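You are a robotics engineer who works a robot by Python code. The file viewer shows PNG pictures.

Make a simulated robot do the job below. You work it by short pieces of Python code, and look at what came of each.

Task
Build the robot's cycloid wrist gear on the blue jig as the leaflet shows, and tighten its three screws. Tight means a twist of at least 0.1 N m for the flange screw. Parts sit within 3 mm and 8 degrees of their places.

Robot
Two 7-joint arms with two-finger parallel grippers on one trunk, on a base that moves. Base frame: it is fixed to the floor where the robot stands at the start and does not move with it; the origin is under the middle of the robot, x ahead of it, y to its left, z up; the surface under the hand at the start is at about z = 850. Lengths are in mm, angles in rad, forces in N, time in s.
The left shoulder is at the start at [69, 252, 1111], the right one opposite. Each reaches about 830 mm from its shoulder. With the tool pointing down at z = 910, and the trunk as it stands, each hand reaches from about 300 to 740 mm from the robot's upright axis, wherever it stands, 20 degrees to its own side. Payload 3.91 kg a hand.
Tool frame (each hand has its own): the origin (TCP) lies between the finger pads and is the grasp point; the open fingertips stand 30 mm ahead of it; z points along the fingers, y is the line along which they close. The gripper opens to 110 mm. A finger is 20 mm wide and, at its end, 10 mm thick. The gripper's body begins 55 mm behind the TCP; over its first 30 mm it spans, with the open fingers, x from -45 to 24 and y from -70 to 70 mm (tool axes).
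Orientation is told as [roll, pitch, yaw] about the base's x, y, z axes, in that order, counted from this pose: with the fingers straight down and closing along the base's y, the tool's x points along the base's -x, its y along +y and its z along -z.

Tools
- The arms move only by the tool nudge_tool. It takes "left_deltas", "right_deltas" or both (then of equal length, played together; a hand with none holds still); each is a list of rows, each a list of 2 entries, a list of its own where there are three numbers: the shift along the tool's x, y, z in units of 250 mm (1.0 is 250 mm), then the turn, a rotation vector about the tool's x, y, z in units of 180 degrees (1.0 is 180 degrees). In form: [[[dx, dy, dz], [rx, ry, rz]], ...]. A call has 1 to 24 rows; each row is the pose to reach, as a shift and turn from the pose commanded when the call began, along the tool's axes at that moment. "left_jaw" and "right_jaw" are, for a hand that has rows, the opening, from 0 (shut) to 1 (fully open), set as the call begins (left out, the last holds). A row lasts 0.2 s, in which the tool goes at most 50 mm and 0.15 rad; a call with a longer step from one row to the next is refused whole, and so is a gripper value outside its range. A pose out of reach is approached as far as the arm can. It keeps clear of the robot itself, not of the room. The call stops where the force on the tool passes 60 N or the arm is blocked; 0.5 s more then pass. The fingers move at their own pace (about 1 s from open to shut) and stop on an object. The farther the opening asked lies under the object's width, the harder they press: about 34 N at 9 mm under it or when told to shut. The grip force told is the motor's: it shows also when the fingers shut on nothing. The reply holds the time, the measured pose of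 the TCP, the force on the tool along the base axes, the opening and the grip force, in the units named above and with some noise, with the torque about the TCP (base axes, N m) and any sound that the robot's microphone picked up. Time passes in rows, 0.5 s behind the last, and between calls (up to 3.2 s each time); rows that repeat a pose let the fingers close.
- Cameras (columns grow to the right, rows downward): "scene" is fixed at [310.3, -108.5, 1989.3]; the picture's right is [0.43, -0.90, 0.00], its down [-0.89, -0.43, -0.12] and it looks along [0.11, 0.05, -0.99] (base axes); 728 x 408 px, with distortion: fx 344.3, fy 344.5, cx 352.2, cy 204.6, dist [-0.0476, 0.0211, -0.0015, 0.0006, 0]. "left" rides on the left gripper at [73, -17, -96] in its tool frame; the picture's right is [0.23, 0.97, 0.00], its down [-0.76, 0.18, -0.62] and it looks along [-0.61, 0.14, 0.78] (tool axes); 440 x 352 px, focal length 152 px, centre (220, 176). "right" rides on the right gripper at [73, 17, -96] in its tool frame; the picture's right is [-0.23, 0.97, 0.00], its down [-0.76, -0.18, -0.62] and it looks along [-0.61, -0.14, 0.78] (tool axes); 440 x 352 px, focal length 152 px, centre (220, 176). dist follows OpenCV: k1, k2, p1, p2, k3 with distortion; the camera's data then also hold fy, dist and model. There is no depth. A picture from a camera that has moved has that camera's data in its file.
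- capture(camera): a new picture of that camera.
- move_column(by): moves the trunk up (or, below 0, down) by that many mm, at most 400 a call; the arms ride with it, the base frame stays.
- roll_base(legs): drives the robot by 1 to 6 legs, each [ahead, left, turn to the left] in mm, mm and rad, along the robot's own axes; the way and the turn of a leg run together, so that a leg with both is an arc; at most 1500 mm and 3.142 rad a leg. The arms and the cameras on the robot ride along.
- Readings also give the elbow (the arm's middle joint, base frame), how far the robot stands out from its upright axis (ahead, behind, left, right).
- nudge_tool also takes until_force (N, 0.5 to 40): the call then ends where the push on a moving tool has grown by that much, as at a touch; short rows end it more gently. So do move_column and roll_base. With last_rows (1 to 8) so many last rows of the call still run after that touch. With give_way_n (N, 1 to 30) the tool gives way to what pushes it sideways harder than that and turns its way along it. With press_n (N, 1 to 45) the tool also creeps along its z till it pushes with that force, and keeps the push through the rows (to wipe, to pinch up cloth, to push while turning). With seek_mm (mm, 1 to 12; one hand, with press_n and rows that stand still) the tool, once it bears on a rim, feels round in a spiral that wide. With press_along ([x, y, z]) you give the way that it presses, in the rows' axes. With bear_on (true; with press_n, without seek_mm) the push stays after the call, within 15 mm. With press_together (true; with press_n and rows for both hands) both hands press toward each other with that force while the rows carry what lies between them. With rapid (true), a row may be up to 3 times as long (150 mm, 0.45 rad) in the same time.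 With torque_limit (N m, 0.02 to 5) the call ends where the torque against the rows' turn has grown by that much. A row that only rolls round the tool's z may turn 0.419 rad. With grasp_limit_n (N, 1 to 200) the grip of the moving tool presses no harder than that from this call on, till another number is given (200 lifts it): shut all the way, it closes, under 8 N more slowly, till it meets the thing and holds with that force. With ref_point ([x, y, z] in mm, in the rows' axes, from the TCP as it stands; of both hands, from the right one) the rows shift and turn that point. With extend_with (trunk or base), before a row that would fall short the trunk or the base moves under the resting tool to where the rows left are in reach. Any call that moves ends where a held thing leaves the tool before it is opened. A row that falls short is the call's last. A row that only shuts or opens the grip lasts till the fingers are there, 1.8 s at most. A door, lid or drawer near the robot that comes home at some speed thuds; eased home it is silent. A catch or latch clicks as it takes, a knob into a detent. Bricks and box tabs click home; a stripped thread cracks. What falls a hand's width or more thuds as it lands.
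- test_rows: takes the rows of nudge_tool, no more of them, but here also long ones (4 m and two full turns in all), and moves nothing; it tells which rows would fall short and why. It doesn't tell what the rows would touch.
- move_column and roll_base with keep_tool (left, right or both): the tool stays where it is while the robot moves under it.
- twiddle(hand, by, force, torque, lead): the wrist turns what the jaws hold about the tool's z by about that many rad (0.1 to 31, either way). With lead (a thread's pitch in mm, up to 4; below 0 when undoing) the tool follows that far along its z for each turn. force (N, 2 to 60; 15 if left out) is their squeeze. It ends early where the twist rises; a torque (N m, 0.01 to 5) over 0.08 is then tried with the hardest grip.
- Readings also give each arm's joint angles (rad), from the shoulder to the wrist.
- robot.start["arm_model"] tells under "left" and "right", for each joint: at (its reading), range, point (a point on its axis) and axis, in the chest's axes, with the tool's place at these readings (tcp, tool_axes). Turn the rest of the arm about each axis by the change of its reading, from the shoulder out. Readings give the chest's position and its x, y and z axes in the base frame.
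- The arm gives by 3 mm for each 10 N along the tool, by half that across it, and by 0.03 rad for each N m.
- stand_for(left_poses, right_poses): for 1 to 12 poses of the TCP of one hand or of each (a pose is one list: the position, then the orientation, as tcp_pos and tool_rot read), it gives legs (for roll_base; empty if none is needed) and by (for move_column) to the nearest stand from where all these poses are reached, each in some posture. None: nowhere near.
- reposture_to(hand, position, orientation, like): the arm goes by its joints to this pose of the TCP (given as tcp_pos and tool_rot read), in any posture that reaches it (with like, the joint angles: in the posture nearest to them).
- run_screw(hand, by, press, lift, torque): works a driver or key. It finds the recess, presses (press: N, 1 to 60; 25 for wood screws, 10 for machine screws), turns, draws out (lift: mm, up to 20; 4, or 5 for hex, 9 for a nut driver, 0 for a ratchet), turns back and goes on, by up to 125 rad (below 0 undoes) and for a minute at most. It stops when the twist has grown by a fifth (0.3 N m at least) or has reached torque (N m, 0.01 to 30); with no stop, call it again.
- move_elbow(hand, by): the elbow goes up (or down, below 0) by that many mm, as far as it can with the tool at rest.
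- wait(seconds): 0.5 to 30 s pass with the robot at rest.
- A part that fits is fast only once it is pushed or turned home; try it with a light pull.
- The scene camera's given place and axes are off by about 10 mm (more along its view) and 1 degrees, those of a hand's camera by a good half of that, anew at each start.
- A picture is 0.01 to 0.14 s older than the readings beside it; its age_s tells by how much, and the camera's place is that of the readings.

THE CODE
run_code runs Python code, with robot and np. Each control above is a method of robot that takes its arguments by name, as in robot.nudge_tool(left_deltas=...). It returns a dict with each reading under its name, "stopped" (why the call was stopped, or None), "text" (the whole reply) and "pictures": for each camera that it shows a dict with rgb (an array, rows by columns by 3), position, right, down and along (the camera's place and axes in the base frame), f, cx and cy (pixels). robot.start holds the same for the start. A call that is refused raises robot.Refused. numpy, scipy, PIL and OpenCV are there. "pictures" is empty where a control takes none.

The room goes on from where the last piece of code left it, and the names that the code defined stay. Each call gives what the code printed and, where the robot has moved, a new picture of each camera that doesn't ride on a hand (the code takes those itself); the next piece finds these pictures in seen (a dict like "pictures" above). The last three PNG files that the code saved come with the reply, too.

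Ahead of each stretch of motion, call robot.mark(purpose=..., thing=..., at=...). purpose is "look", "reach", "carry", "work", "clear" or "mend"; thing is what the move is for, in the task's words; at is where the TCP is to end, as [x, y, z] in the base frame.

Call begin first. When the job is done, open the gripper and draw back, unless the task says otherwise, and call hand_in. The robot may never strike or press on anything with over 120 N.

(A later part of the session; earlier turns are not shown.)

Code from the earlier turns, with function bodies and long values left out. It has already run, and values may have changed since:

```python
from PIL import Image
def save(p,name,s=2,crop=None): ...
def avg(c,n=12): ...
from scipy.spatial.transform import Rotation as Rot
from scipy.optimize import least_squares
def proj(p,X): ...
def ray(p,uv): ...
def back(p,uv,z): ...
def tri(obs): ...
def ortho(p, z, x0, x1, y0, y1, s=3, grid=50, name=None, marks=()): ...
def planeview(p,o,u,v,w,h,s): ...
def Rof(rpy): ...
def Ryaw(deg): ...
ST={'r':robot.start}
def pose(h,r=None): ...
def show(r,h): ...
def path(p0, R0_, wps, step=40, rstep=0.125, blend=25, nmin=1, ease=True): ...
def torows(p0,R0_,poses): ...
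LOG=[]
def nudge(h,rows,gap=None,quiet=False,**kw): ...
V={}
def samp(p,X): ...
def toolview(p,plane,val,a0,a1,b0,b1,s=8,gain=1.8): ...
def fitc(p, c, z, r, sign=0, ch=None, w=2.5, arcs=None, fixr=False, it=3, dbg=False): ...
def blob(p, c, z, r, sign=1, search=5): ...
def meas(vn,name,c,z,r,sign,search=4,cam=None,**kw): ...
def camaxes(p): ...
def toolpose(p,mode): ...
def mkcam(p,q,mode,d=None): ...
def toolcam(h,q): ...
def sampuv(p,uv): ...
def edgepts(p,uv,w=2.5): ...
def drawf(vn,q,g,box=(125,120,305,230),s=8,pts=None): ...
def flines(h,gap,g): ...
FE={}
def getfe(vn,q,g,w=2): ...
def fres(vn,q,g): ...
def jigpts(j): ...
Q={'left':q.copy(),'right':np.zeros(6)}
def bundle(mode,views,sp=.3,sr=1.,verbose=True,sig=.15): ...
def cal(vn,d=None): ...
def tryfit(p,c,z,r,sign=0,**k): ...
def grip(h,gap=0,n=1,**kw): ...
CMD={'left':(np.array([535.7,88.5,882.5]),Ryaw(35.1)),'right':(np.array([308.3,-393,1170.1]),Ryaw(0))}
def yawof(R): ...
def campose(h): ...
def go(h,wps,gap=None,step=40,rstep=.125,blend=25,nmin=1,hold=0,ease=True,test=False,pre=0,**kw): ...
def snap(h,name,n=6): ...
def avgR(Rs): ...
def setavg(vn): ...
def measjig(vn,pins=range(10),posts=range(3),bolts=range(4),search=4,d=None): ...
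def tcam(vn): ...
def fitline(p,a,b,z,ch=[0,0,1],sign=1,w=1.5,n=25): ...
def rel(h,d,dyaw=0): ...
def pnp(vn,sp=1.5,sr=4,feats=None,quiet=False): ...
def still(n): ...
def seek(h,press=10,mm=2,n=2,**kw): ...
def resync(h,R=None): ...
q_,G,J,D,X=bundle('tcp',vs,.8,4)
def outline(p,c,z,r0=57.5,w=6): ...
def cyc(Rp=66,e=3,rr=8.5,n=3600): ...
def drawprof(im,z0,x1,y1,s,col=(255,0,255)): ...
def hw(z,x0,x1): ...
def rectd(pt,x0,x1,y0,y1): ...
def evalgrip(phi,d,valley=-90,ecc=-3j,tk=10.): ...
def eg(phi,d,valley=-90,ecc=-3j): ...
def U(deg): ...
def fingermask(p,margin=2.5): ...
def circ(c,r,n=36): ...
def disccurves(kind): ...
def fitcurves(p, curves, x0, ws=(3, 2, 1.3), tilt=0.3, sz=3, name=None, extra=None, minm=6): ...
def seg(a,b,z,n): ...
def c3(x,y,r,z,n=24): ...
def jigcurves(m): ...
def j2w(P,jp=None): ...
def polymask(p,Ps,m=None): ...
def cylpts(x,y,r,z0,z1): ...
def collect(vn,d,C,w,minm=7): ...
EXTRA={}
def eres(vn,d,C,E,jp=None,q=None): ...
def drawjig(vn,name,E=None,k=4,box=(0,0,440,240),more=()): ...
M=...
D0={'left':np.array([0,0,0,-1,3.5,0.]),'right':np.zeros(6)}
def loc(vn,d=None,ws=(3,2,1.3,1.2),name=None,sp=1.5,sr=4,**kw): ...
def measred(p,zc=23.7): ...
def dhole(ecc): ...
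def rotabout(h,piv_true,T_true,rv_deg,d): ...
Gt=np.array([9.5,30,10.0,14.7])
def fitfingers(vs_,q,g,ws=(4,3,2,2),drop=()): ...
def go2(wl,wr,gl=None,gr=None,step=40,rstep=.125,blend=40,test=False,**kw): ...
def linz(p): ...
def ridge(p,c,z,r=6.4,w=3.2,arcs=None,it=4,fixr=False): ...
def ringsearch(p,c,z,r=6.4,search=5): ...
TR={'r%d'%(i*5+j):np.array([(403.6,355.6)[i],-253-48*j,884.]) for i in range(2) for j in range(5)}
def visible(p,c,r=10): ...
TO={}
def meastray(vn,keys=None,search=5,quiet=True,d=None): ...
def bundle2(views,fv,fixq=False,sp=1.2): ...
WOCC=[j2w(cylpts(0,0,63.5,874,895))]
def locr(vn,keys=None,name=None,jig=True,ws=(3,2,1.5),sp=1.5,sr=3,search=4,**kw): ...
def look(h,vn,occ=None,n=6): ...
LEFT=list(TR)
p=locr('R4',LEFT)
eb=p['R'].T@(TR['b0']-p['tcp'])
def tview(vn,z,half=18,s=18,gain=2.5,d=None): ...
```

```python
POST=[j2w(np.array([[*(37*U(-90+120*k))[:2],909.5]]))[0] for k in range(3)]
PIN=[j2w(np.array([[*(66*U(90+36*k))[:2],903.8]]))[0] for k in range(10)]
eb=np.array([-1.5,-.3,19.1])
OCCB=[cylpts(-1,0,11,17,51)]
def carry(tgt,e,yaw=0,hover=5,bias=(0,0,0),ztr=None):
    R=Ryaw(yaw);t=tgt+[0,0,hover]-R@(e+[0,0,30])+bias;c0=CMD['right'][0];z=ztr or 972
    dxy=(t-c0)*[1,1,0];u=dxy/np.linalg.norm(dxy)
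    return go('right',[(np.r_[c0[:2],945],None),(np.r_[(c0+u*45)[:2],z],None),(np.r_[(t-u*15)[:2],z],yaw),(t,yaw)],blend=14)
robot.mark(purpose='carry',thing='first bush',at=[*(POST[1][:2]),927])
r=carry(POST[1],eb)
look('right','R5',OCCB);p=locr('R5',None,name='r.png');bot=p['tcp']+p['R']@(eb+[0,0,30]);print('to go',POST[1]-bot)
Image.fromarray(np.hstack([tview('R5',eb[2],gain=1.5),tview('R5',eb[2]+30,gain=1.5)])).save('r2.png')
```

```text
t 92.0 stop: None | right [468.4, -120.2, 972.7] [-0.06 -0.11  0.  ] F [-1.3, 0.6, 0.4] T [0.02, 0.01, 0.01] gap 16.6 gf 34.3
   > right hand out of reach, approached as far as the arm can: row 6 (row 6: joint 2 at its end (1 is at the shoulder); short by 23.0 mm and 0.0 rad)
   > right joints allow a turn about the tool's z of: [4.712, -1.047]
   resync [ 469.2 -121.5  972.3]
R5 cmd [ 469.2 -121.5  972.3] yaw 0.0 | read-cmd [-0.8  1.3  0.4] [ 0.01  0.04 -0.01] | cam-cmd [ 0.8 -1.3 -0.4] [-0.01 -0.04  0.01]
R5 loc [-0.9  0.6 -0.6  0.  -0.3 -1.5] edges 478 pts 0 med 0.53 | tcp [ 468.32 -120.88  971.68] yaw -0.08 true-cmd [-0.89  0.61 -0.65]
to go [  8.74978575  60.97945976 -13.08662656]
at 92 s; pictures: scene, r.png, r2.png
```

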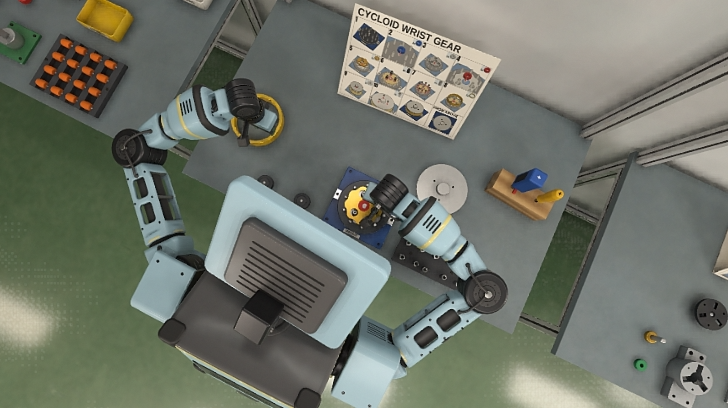

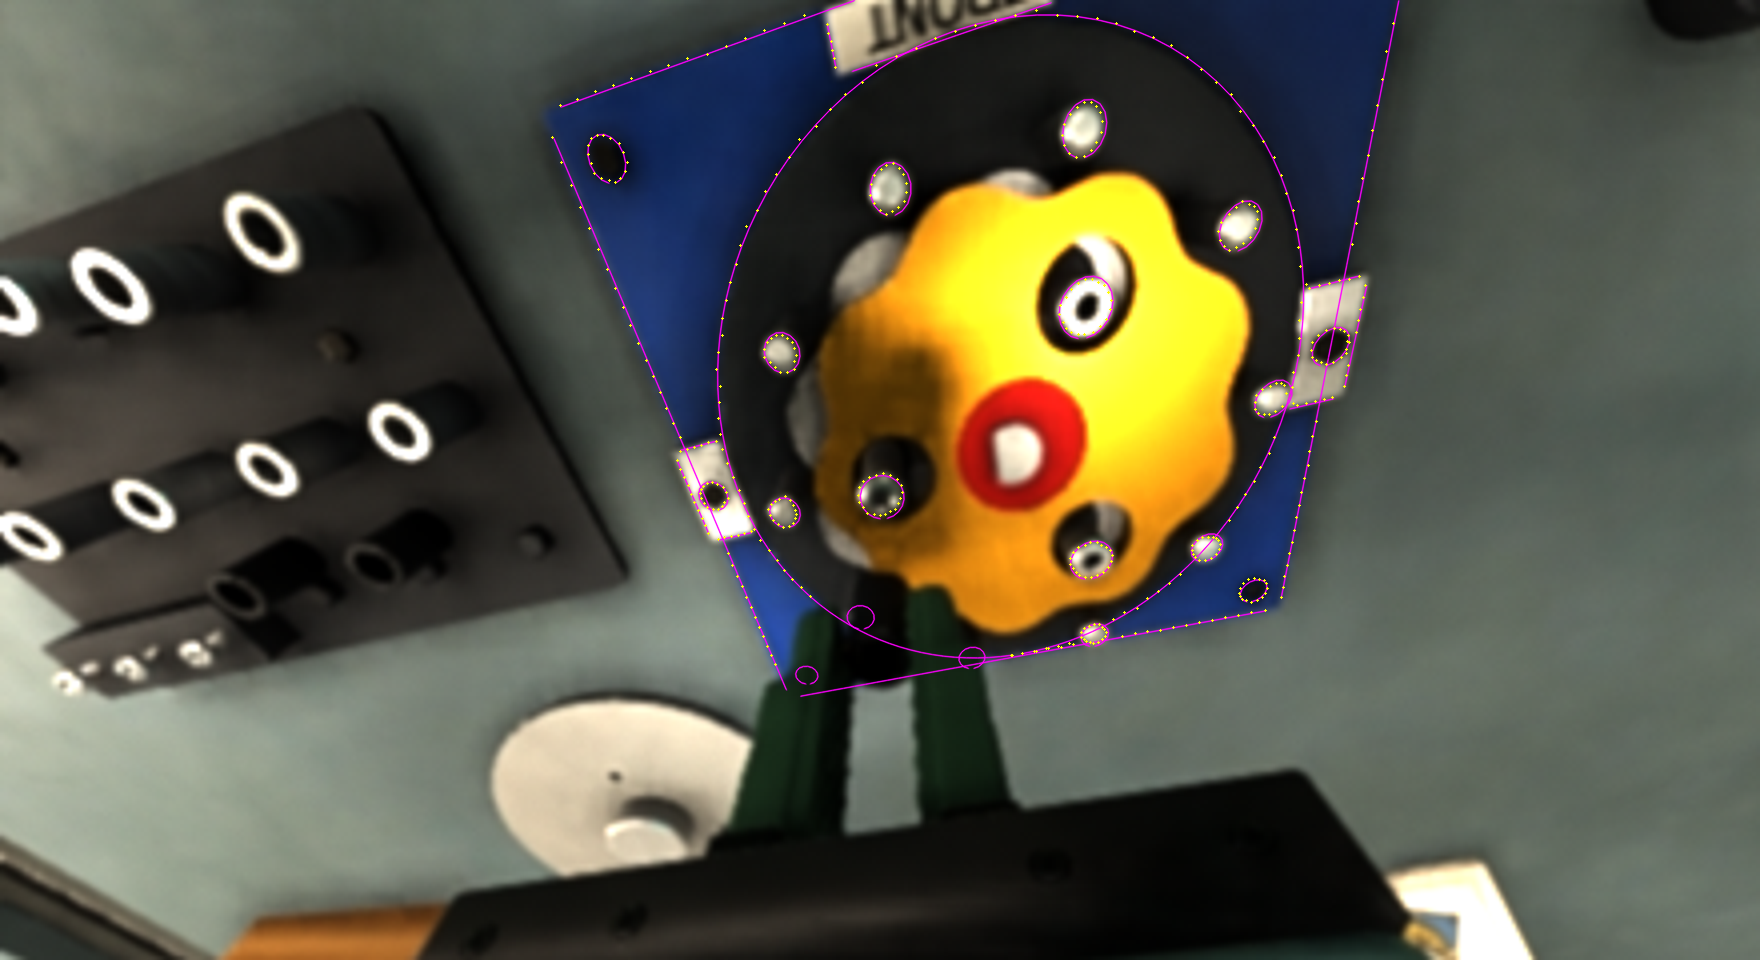

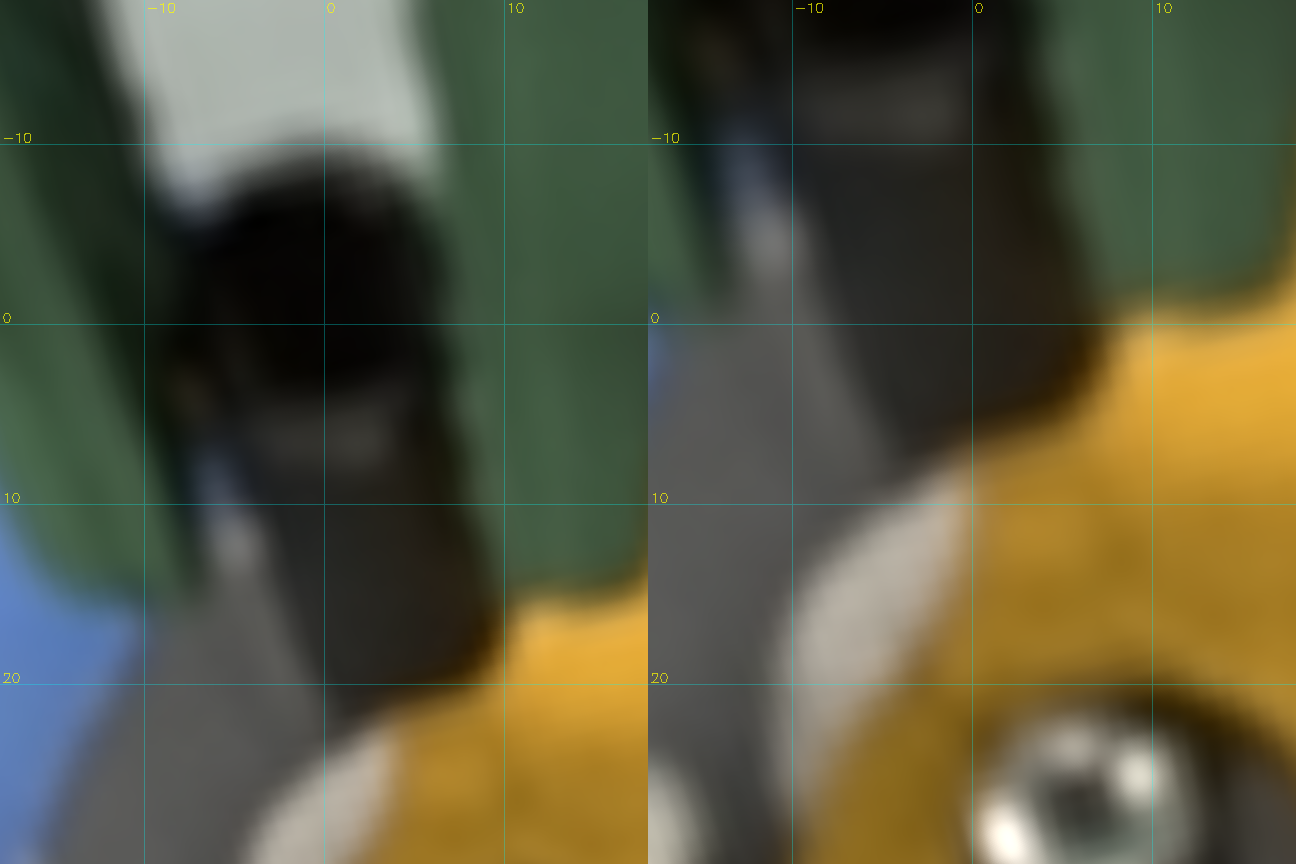

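```python
print(ST['r']['text'])
for r_ in LOG[-4:]:print(r_['right_joint angles'],r_['right_elbow'])
for t,y in(([477,-60,963],0),([477,-60,963],30),([477,-60,963],-30),([446,-13,955],0),([415,-60,963],0),([446,-116,963],0)):print(t,y,go('right',[(t,y)],test=True))
```

```text
time_s: 92.0
left_tcp_pos: [515.6, 286.8, 1003.0]
left_tool_rot: [0.001, 0.002, 0.007]
left_force: [0.5, 0.0, 0.6]
left_wrist_torque: [0.02, -0.01, 0.01]
left_finger_gap: 40.1
left_gripper_force: 0.0
left_joint angles: [2.103, 0.902, -1.36, 1.752, 1.63, -1.798, 0.866]
left_elbow: [298.6, 495.2, 1121.0]
right_tcp_pos: [468.4, -120.2, 972.7]
right_tool_rot: [-0.001, -0.002, 0.0]
right_force: [-1.3, 0.6, 0.4]
right_wrist_torque: [0.02, 0.01, 0.01]
right_finger_gap: 16.6
right_gripper_force: 34.3
right_joint angles: [-0.906, 2.562, 1.536, 1.894, -1.431, 1.58, -1.829]
right_elbow: [359.3, -409.6, 1150.4]
right hand out of reach, approached as far as the arm can: row 6 (row 6: joint 2 at its end (1 is at the shoulder); short by 23.0 mm and 0.0 rad)
right joints allow a turn about the tool's z of: [4.712, -1.047]
trunk travel left (down, up): [-375.0, 139.0]
robot x, y, heading: [-5.2, -0.8, 0.003]
stands out: [568.0, 300.0, 568.0, 471.0]
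chest position: [52.0, 0.0, 1119.3]
chest axes: [[0.8745, 0.0, -0.4851], [0.0, 1.0, 0.0], [0.4851, 0.0, 0.8745]]
[-0.361, 2.4, 0.682, 2.049, -1.243, 1.051, -2.152] [279.2, -462.5, 1262.1]
[-0.426, 2.374, 0.71, 2.066, -1.318, 1.049, -2.108] [286.8, -468.8, 1243.6]
[-0.426, 2.374, 0.71, 2.066, -1.318, 1.047, -2.108] [286.8, -468.8, 1243.6]
[-0.906, 2.562, 1.536, 1.894, -1.431, 1.58, -1.829] [359.3, -409.6, 1150.4]
[477, -60, 963] 0 right hand would fall short: row 1, 2, 3 (row 1: joint 2 at its end (1 is at the shoulder); short by 22.0 mm and 0.0 rad; another posture of the arm reaches the last pose; with extend_with the robot looks for a place from which the rows are in reach)
[477, -60, 963] 30 right hand would fall short: row 1, 2, 3, 4, 5, 6 (row 1: joint 2 at its end (1 is at the shoulder); short by 8.0 mm and 0.07 rad; another posture of the arm reaches the last pose; with extend_with the robot looks for a place from which the rows are in reach)
[477, -60, 963] -30 right hand would fall short: row 1, 2, 3, 4, 5, 6 (row 1: joint 2 at its end (1 is at the shoulder); short by 8.0 mm and 0.052 rad; another posture of the arm reaches the last pose; with extend_with the robot looks for a place from which the rows are in reach)
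[446, -13, 955] 0 right hand would fall short: row 1, 2, 3, 4, 5 (row 1: joint 2 at its end (1 is at the shoulder); short by 18.0 mm and 0.0 rad; another posture of the arm reaches the last pose; with extend_with the robot looks for a place from which the rows are in reach)
[415, -60, 963] 0 right hand would fall short: row 1, 2, 3, 4 (row 1: joint 2 at its end (1 is at the shoulder); short by 17.0 mm and 0.0 rad; another posture of the arm reaches the last pose; with extend_with the robot looks for a place from which the rows are in reach)
[446, -116, 963] 0 every row is in reach
at 92 s; pictures: scene
```

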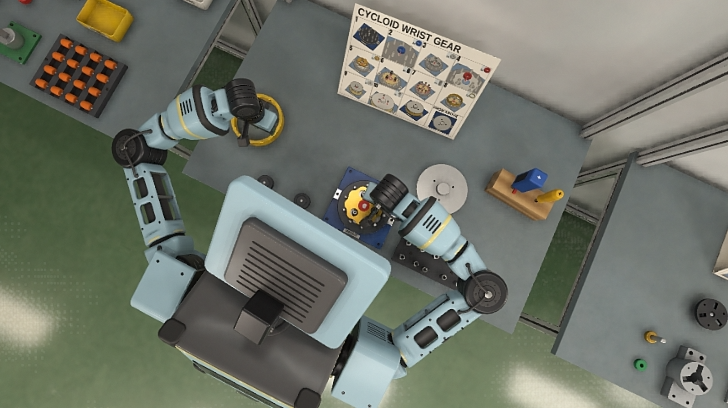

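```python
AM=robot.start['arm_model']
def fk(h,q):
    m=AM[h];R=np.eye(3);t=np.zeros(3);pts=[]
    for i in range(7):
        a=np.array(m['axis'][i]);a/=np.linalg.norm(a);p=np.array(m['point'][i]);pts.append(R@p+t)
        Ri=Rot.from_rotvec(a*(q[i]-m['at'][i])).as_matrix();t=t+R@(p-Ri@p);R=R@Ri
    return R@np.array(m['tcp'])+t,R@np.array(m['tool_axes']).T,np.array(pts)
def ik(h,pos,R,q0,base=(0,0),chest=None,w=1):
    cp=np.array(ST['r']['chest position'])+[base[0],base[1],0] if chest is None else chest[0];ca=np.array(ST['r']['chest axes']).T if chest is None else chest[1]
    rg=np.array(AM[h]['range']);q0=np.clip(q0,rg[:,0]+1e-3,rg[:,1]-1e-3)
    def f(q):
        t,Rr,_=fk(h,q);mg=np.minimum(q-rg[:,0],rg[:,1]-q)
        return np.r_[(cp+ca@t-pos)*3,Rot.from_matrix(ca@Rr@R.T).as_rotvec()*600,w*(q-q0),20*np.clip(.3-mg,0,None)]
    s=least_squares(f,q0,bounds=(rg[:,0],rg[:,1]));return s.x,np.linalg.norm(s.fun[:3])/3,np.minimum(s.x-rg[:,0],rg[:,1]-s.x).min()
qr0=np.array(ST['r']['right_joint angles']);ql0=np.array(ST['r']['left_joint angles'])
t,R,_=fk('right',qr0);print(np.array(ST['r']['chest position'])+np.array(ST['r']['chest axes']).T@t)
for b in(130,160):
    print('shift',b)
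    for h,t,y in(('right',[446,-13,955],0),('right',[408,-25,955],0),('right',[485,-25,955],0),('right',[384,-58,955],0),('right',[403,-445,904],0),('right',[612,-280,900],0),('right',[478,-60,1100],0),('right',[415,-60,1100],0),('right',[455,-450,1080],0),('right',[700,-480,1030],0),('left',[446,3,930],0),('left',[446,3,970],0)):
        q,e,mg=ik(h,np.array(t,float),Ryaw(y),qr0 if h=='right' else ql0,(0,b));print(' ',h,t,q.round(2),'err %.1f margin %.2f'%(e,mg))
# tool stand from the scene, left and right views
save(V['L0'],'l.png',8,(0,115,110,225));save(V['L20'],'l2.png',4);save(V['L28'],'l3.png',4)
```

```text
[ 468.26049521 -120.25764468  971.53937402]
shift 130
  right [446, -13, 955] [-0.87  2.48  1.45  2.01 -1.43  1.51 -1.81] err 0.0 margin 0.09
  right [408, -25, 955] [-0.86  2.4   1.46  2.17 -1.43  1.51 -1.73] err 0.0 margin 0.16
  right [485, -25, 955] [-0.88  2.49  1.44  1.87 -1.43  1.51 -1.94] err 0.0 margin 0.08
  right [384, -58, 955] [-0.85  2.28  1.46  2.28 -1.43  1.52 -1.74] err 0.0 margin 0.23
  right [403, -445, 904] [-0.85  1.56  1.32  1.72 -1.58  1.53 -3.  ] err 0.6 margin 0.00
  right [612, -280, 900] [-0.89  2.32  1.19  1.18 -1.36  1.38 -2.82] err 0.0 margin 0.18
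  right [478, -60, 1100] [-0.59  2.44  1.49  1.78 -1.17  1.72 -2.05] err 0.0 margin 0.13
  right [415, -60, 1100] [-0.55  2.35  1.53  2.01 -1.1   1.71 -1.9 ] err 0.0 margin 0.22
  right [455, -450, 1080] [-0.74  1.8   1.66  1.43 -1.57  1.98 -3.  ] err 6.9 margin 0.00
  right [700, -480, 1030] [-0.8   2.33  1.3   0.73 -1.57  1.41 -3.  ] err 59.5 margin 0.00
  left [446, 3, 930] [ 2.08 -0.14 -1.55  1.37  1.57 -1.59  1.5 ] err 0.0 margin 0.27
  left [446, 3, 970] [ 2.18 -0.14 -1.54  1.35  1.67 -1.61  1.5 ] err 0.0 margin 0.26
shift 160
  right [446, -13, 955] [-0.86  2.39  1.44  2.04 -1.44  1.51 -1.87] err 0.0 margin 0.18
  right [408, -25, 955] [-0.86  2.31  1.45  2.19 -1.44  1.52 -1.79] err 0.0 margin 0.26
  right [485, -25, 955] [-0.87  2.41  1.43  1.9  -1.44  1.52 -1.99] err 0.0 margin 0.16
  right [384, -58, 955] [-0.85  2.18  1.46  2.3  -1.44  1.54 -1.82] err 0.0 margin 0.22
  right [403, -445, 904] [-0.9   1.55  1.36  1.67 -1.62  1.53 -3.  ] err 7.4 margin 0.00
  right [612, -280, 900] [-0.9   2.3   1.19  1.12 -1.36  1.39 -2.91] err 0.0 margin 0.10
  right [478, -60, 1100] [-0.56  2.37  1.45  1.79 -1.17  1.72 -2.12] err 0.0 margin 0.20
  right [415, -60, 1100] [-0.5   2.27  1.47  2.02 -1.1   1.71 -1.98] err 0.0 margin 0.30
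  right [455, -450, 1080] [-0.59  1.79  1.47  1.39 -1.57  1.93 -3.  ] err 16.2 margin 0.00
  right [700, -480, 1030] [-0.78  2.31  1.25  0.72 -1.57  1.36 -3.  ] err 66.7 margin 0.00
  left [446, 3, 930] [ 2.1  -0.23 -1.56  1.24  1.59 -1.58  1.47] err 0.0 margin 0.17
  left [446, 3, 970] [ 2.2  -0.24 -1.56  1.23  1.69 -1.59  1.46] err 0.0 margin 0.17
at 92 s; pictures: l.png, l2.png, l3.png
```

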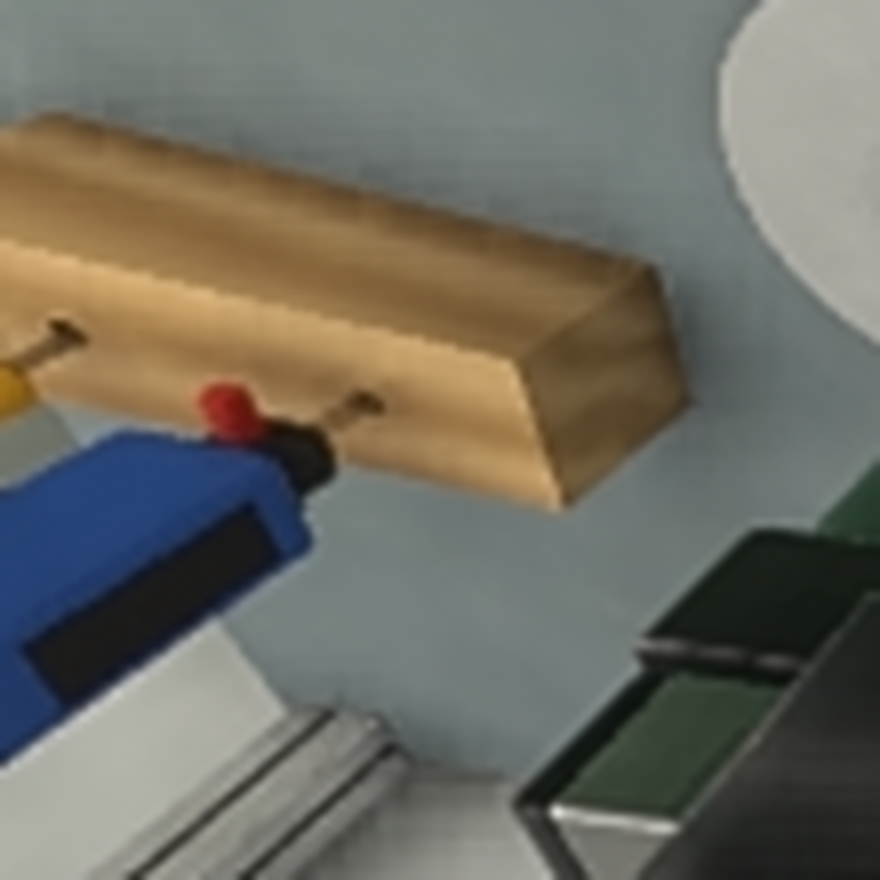

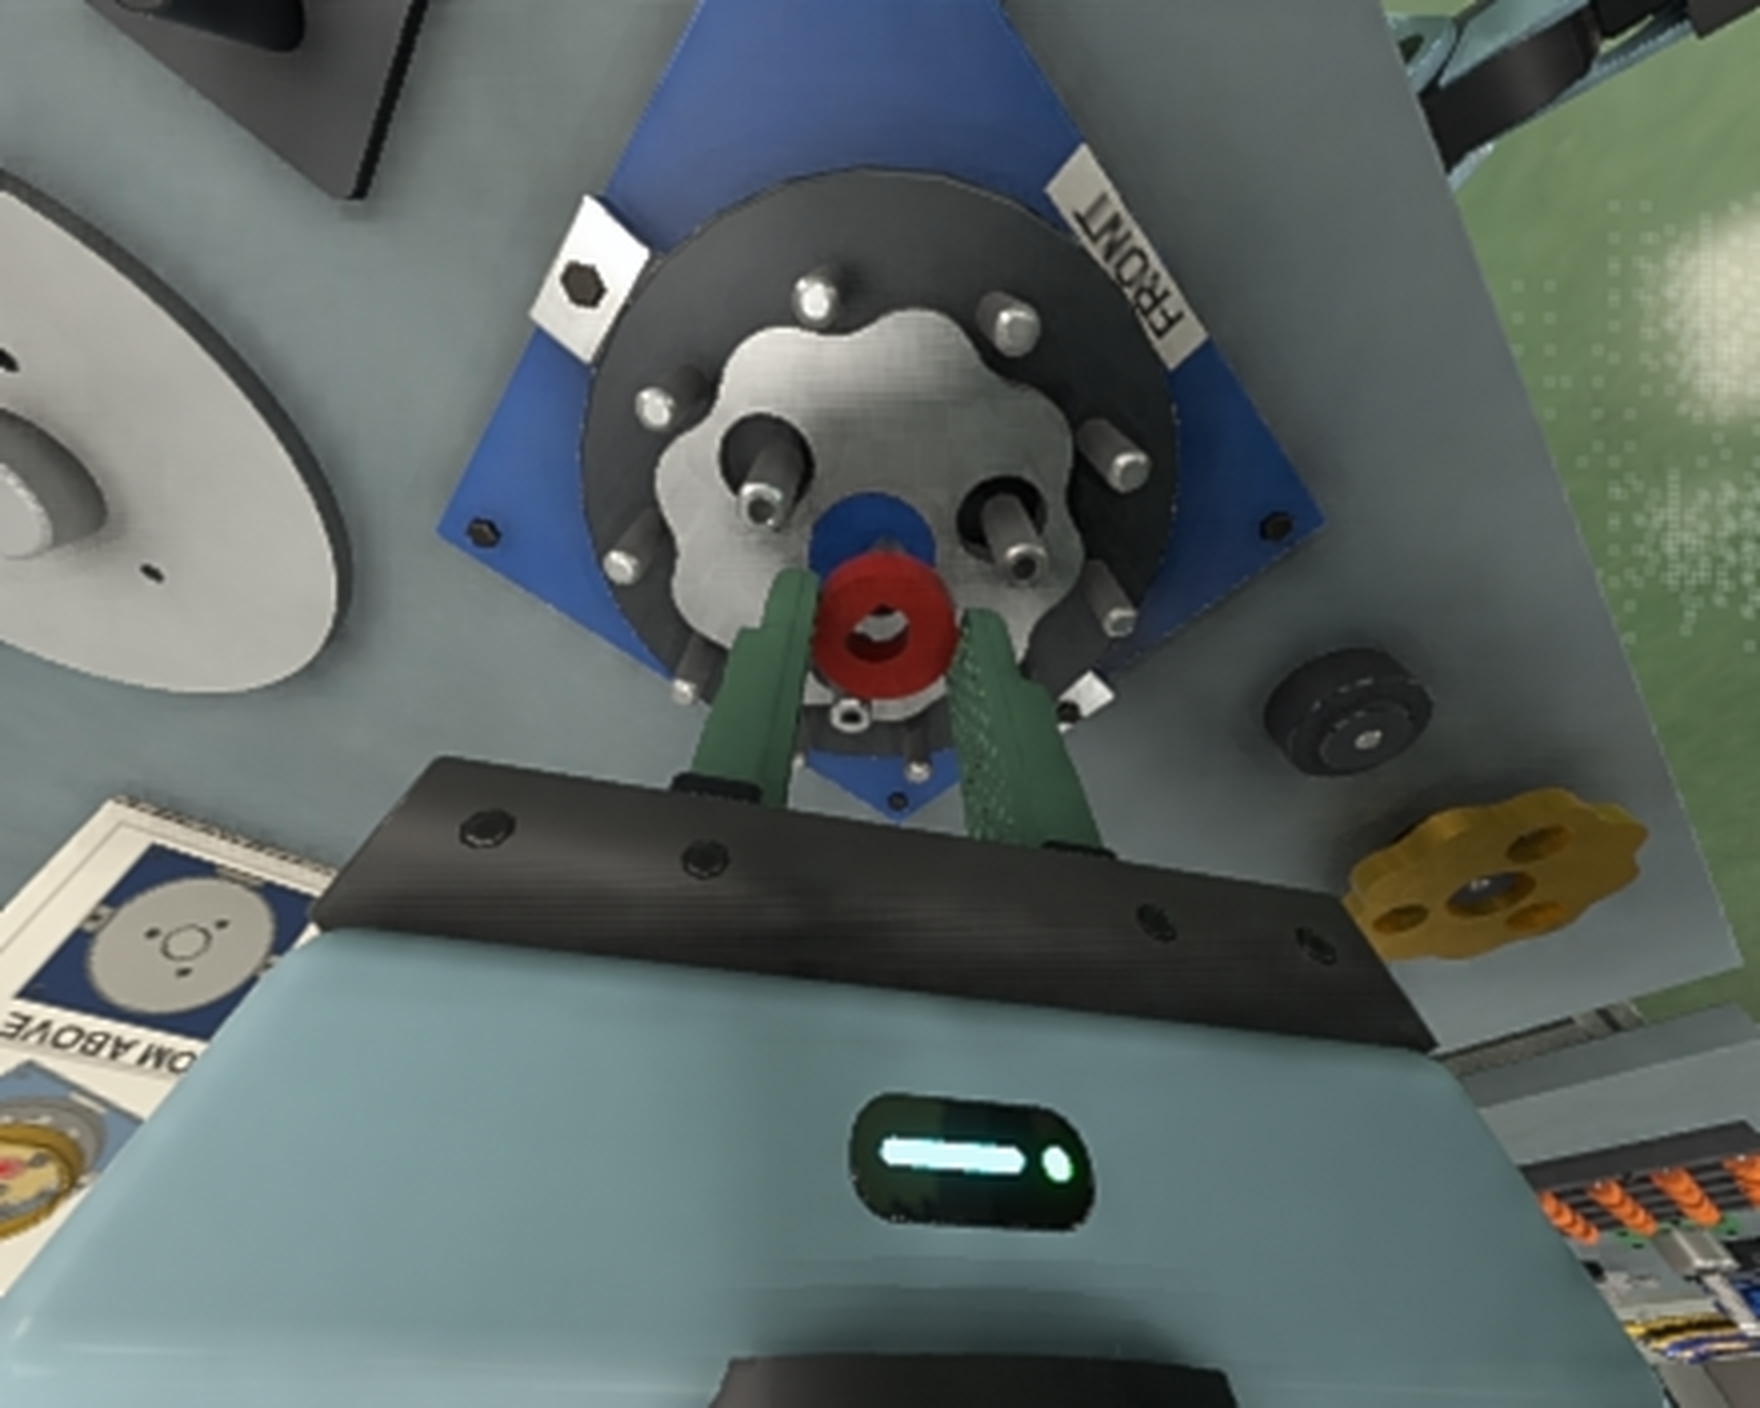

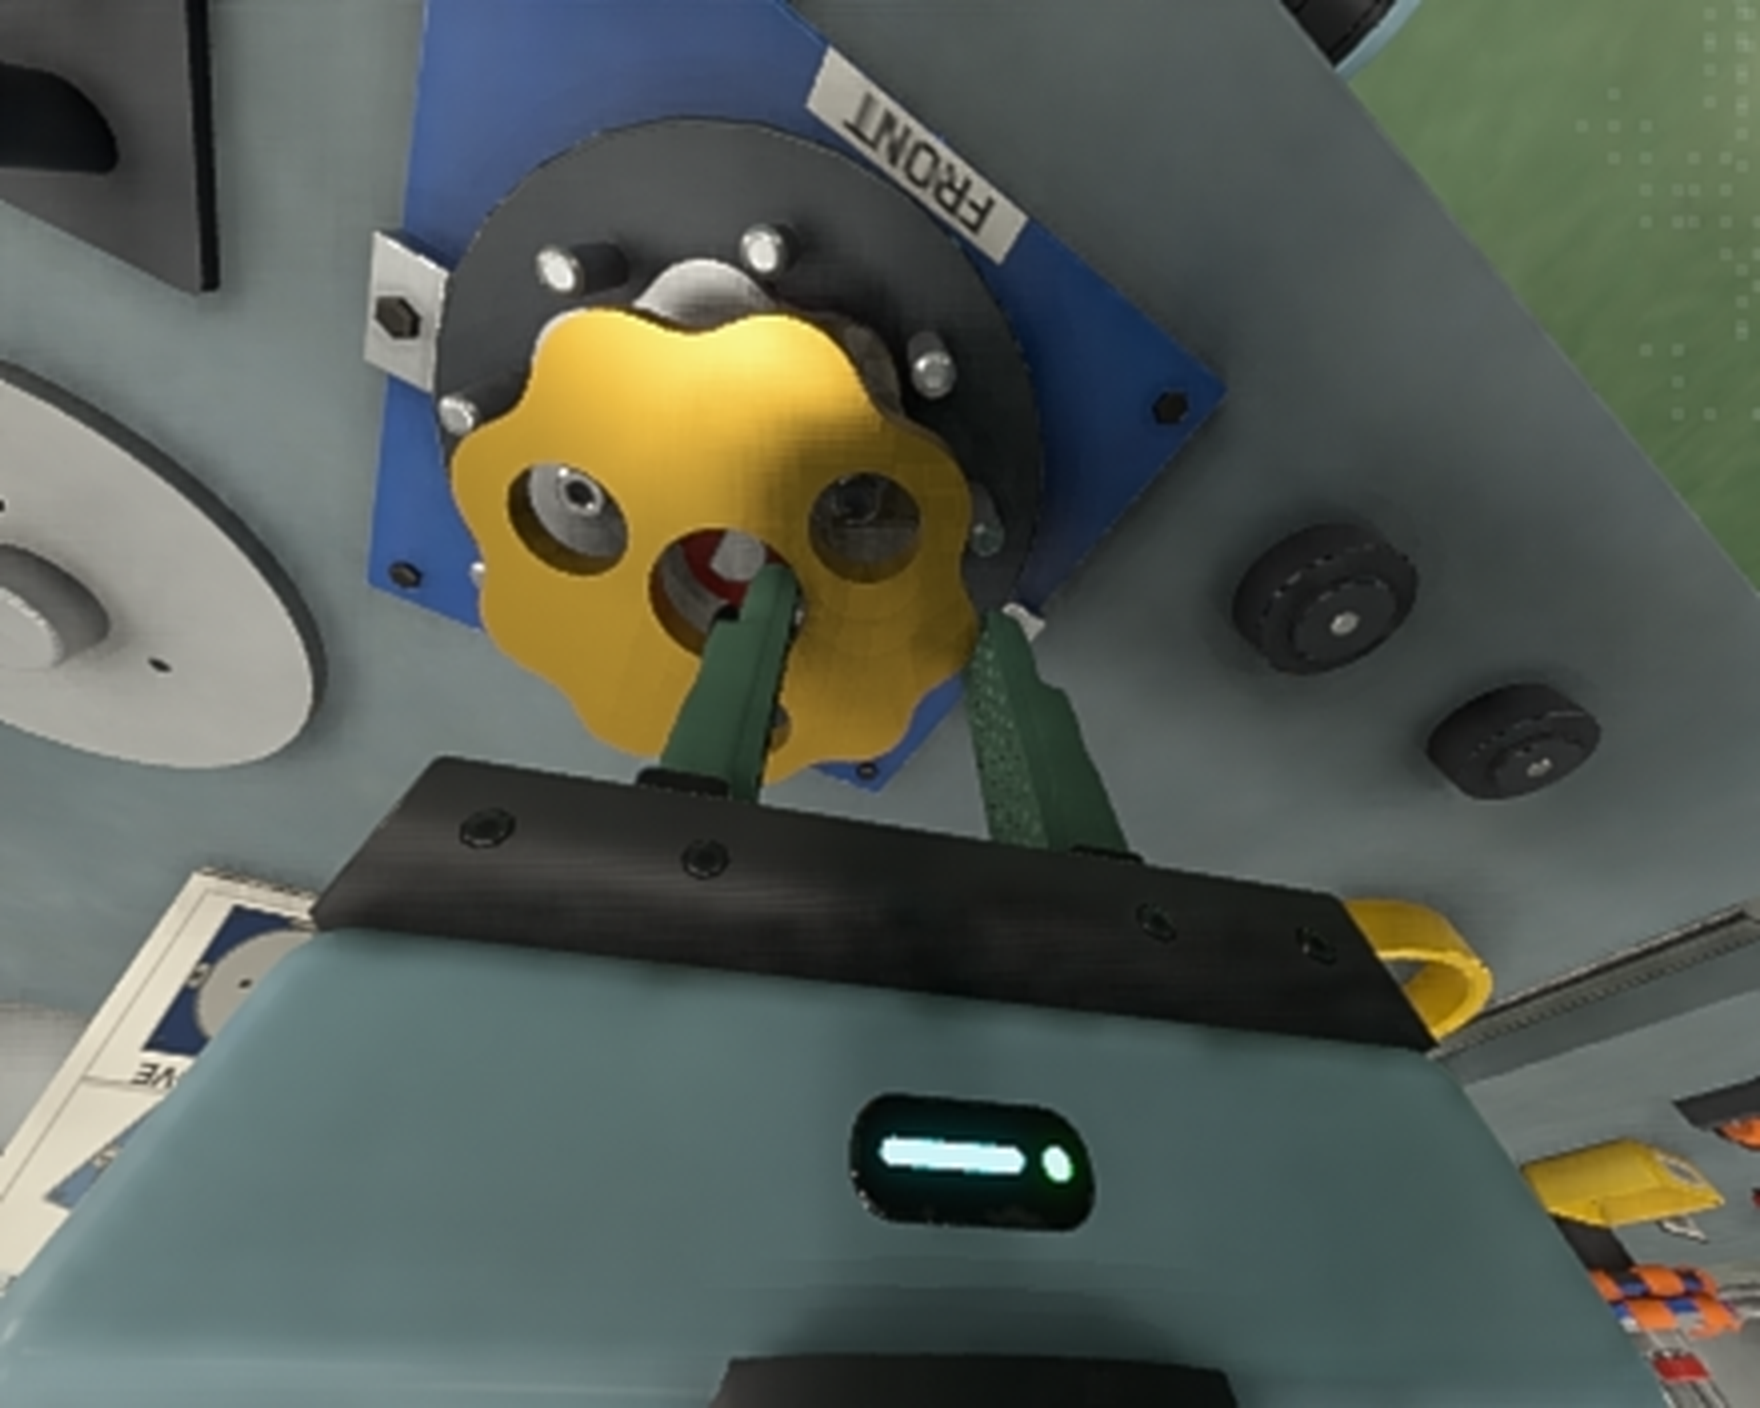

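```python
robot.mark(purpose='carry',thing='first bush',at=[*(POST[1][:2]),963])
r=robot.roll_base(legs=[[0,140,0]],keep_tool='both');ST['r']=r;print(r['text'])
resync('left');resync('right')
look('right','R6',OCCB);p=locr('R6',None,ws=(5,4,3,2,1.5),sp=4,sr=6,name='r.png')
print(go('right',[([477,-60,963],0),([446,-13,955],0),([408,-25,955],0),([485,-25,955],0),([384,-58,955],0),([403,-445,940],-20)],step=200,rstep=1,test=True))
```

```text
time_s: 95.4
left_tcp_pos: [516.5, 289.0, 1001.1]
left_tool_rot: [0.002, 0.003, 0.004]
left_force: [-1.0, 0.7, 0.2]
left_wrist_torque: [-0.03, -0.01, -0.02]
left_finger_gap: 40.1
left_gripper_force: 0.0
left_joint angles: [2.1, 0.574, -1.374, 1.705, 1.623, -1.78, 1.147]
left_elbow: [363.8, 549.1, 1126.6]
right_tcp_pos: [467.9, -119.7, 972.5]
right_tool_rot: [-0.004, -0.001, -0.004]
right_force: [-0.1, -0.6, -0.6]
right_wrist_torque: [0.02, 0.01, 0.0]
right_finger_gap: 16.6
right_gripper_force: 34.1
right_joint angles: [-0.906, 2.185, 1.52, 1.977, -1.456, 1.611, -2.121]
right_elbow: [278.8, -365.5, 1145.2]
trunk travel left (down, up): [-378.0, 137.0]
robot x, y, heading: [1.4, 142.8, -0.01]
stands out: [566.0, 299.0, 479.0, 573.0]
chest position: [50.4, 142.1, 1122.2]
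chest axes: [[0.8766, -0.0029, -0.4812], [0.0031, 1.0, -0.0005], [0.4812, -0.001, 0.8766]]
R6 cmd [ 468.6 -120.9  972. ] yaw -0.1 | read-cmd [-0.7  1.2  0.5] [-0.08  0.05 -0.09] | cam-cmd [ 0.7 -1.2 -0.5] [ 0.08 -0.05  0.09]
R6 loc [-0.9  0.9 -0.6  0.9  0.8 -0.3] edges 484 pts 0 med 0.52 | tcp [ 467.71 -120.07  971.45] yaw -0.15 true-cmd [-0.92  0.86 -0.56]
every row is in reach
at 95 s; pictures: scene, r.png
```

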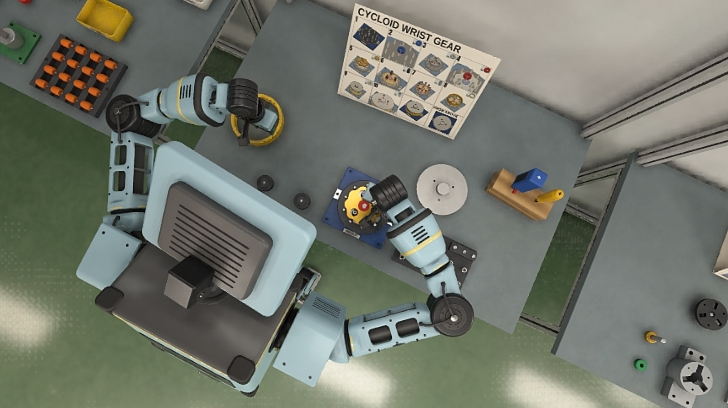

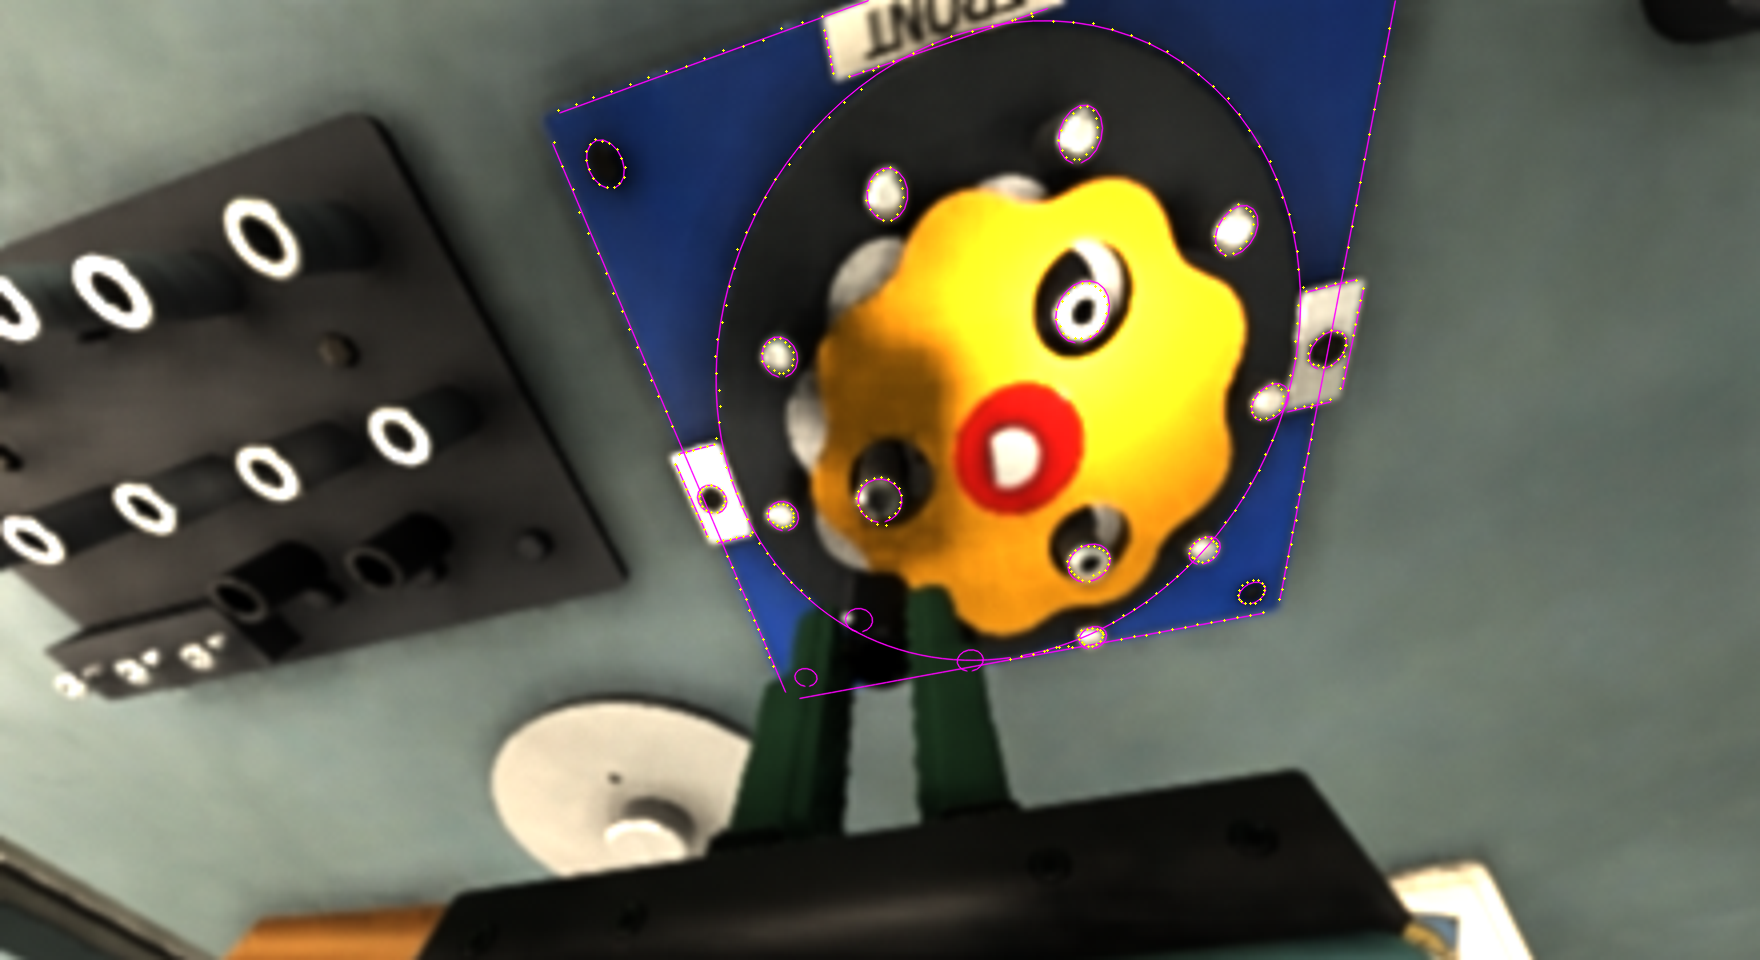

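```python
t=POST[1]+[0,0,5]-Ryaw(0)@(eb+[0,0,30])+[.9,-.8,.5]
r=go('right',[(t+[-1,-10,6],0),(t,0)],step=25,blend=8)
look('right','R7',OCCB);p=locr('R7',None,name='r.png');bot=p['tcp']+p['R']@(eb+[0,0,30]);print('to go',POST[1]-bot)
Image.fromarray(np.hstack([tview('R7',eb[2],gain=1.5),tview('R7',eb[2]+30,gain=1.5)])).save('r2.png')
```

```text
t 96.7 stop: None | right [478.2, -61.5, 962.7] [-0.23 -0.11 -0.23] F [0.4, 0.2, -0.7] T [0.03, 0.0, 0.02] gap 16.6 gf 33.8
   > right joints allow a turn about the tool's z of: [5.061, -0.873]
R7 cmd [478.1 -60.8 964.1] yaw -0.0 | read-cmd [ 0.1 -0.7 -1.4] [-0.23 -0.11 -0.23] | cam-cmd [ 0.4 -3.7 -1.6] [-0.15 -0.07 -0.02]
R7 loc [ 0.5  1.2  0.6  0.5 -0.1 -1.6] edges 477 pts 0 med 0.63 | tcp [478.82 -61.78 963.21] yaw -0.22 true-cmd [ 0.71 -1.02 -0.89]
to go [-1.69053865  1.9662556  -4.61748751]
at 97 s; pictures: scene, r.png, r2.png
```

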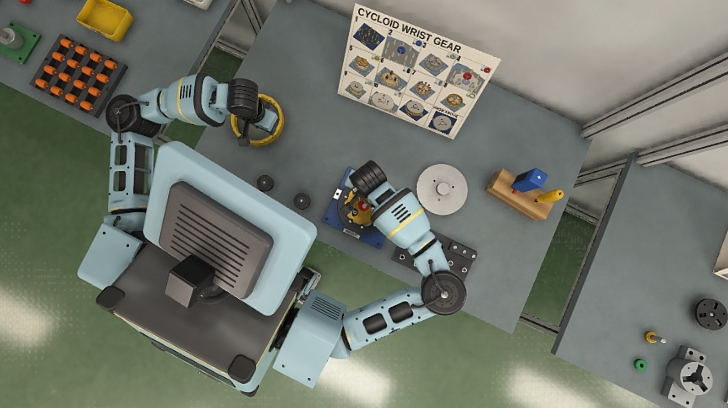

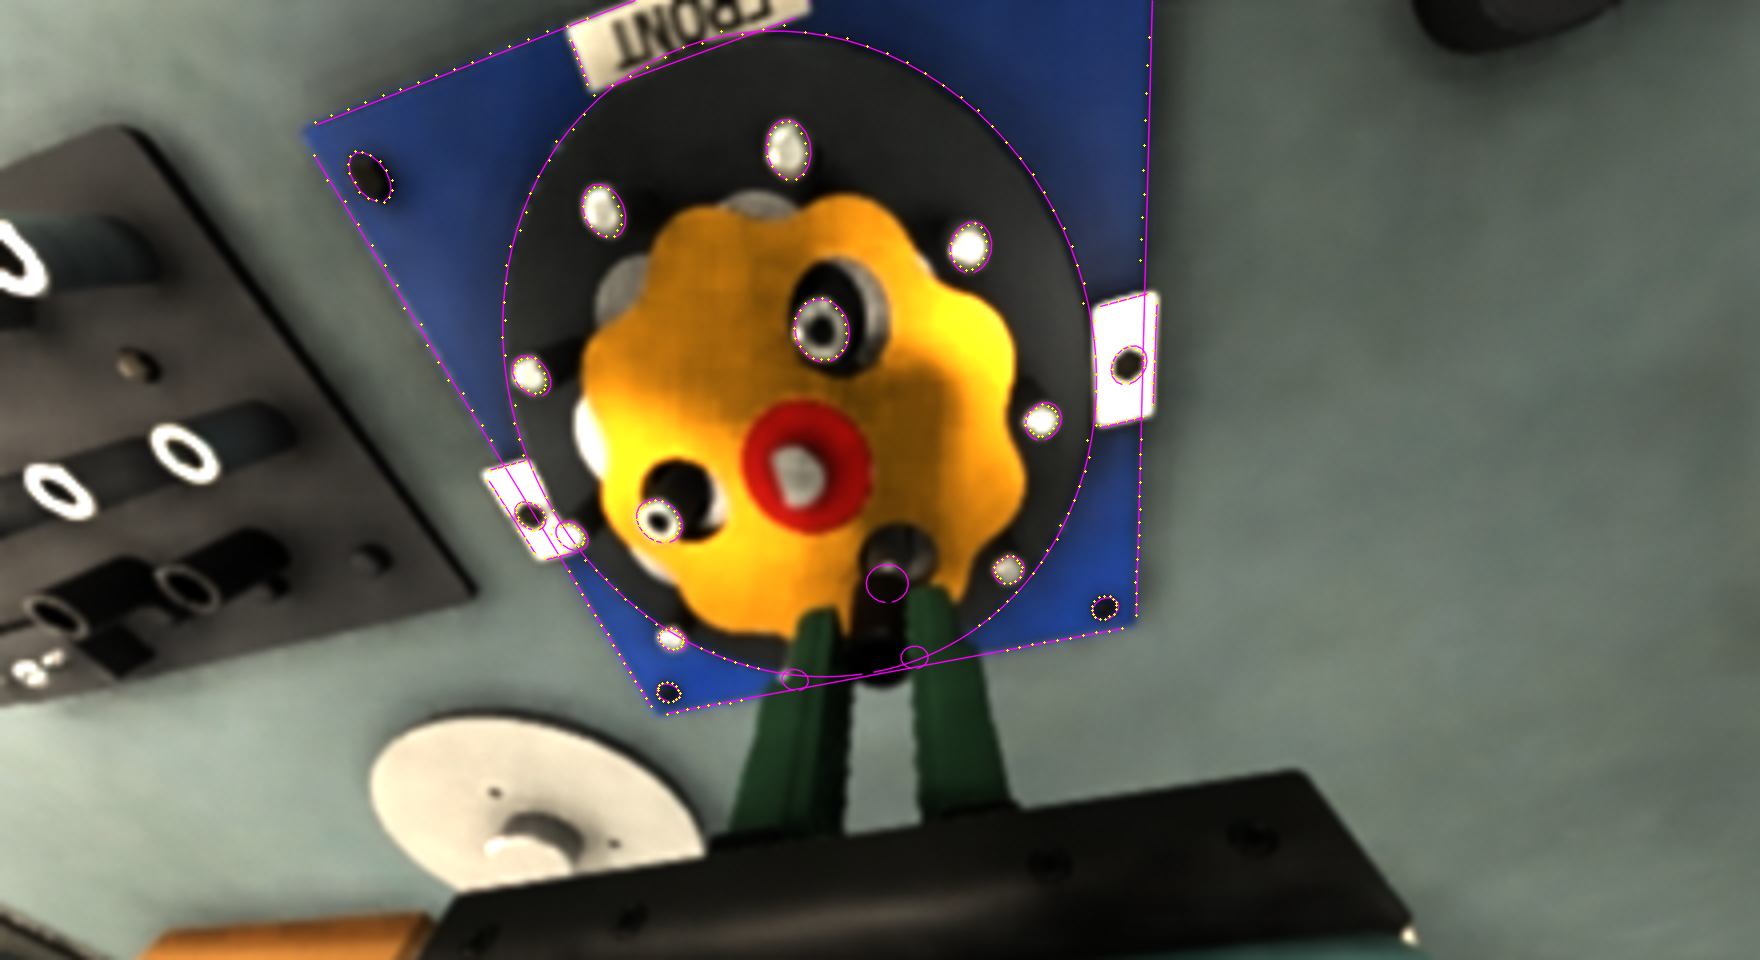

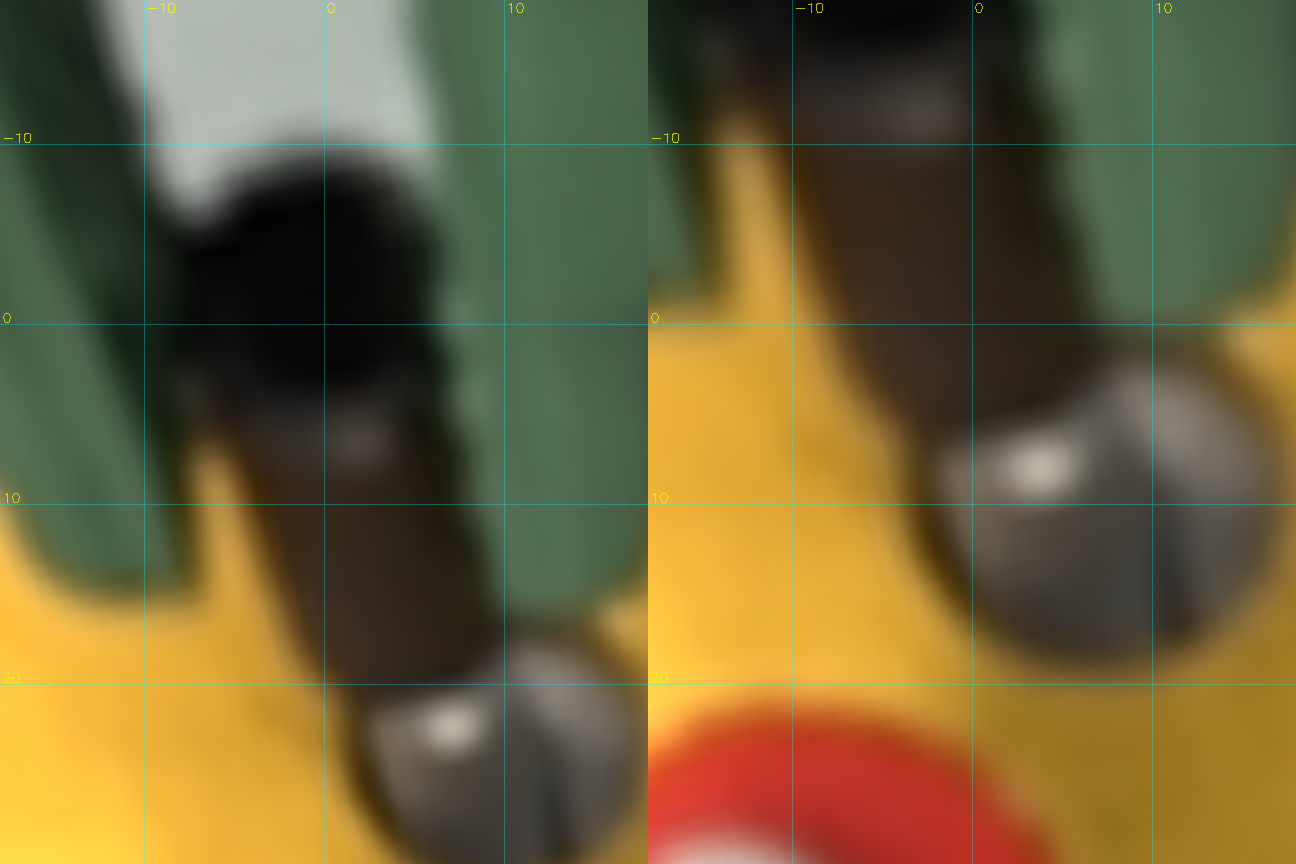

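```python
import inspect
print(CMD, pose('right'))
```

```text
{'left': (array([ 517.09521981,  288.38164519, 1001.69003817]), array([[-0.99999547, -0.00287819, -0.00087552],
       [-0.00287877,  0.99999564,  0.00065566],
       [ 0.00087363,  0.00065818, -0.9999994 ]])), 'right': (array([478.11213629, -60.7585262 , 964.1       ]), array([[-1.,  0.,  0.],
       [ 0.,  1.,  0.],
       [ 0.,  0., -1.]]))} (array([478.2, -61.5, 962.7]), array([[-0.99999   ,  0.00400796,  0.00198397],
       [ 0.00399998,  0.99998397, -0.00400796],
       [-0.002     , -0.00399998, -0.99999   ]]))
at 97 s; pictures: none, as the robot has not moved
```

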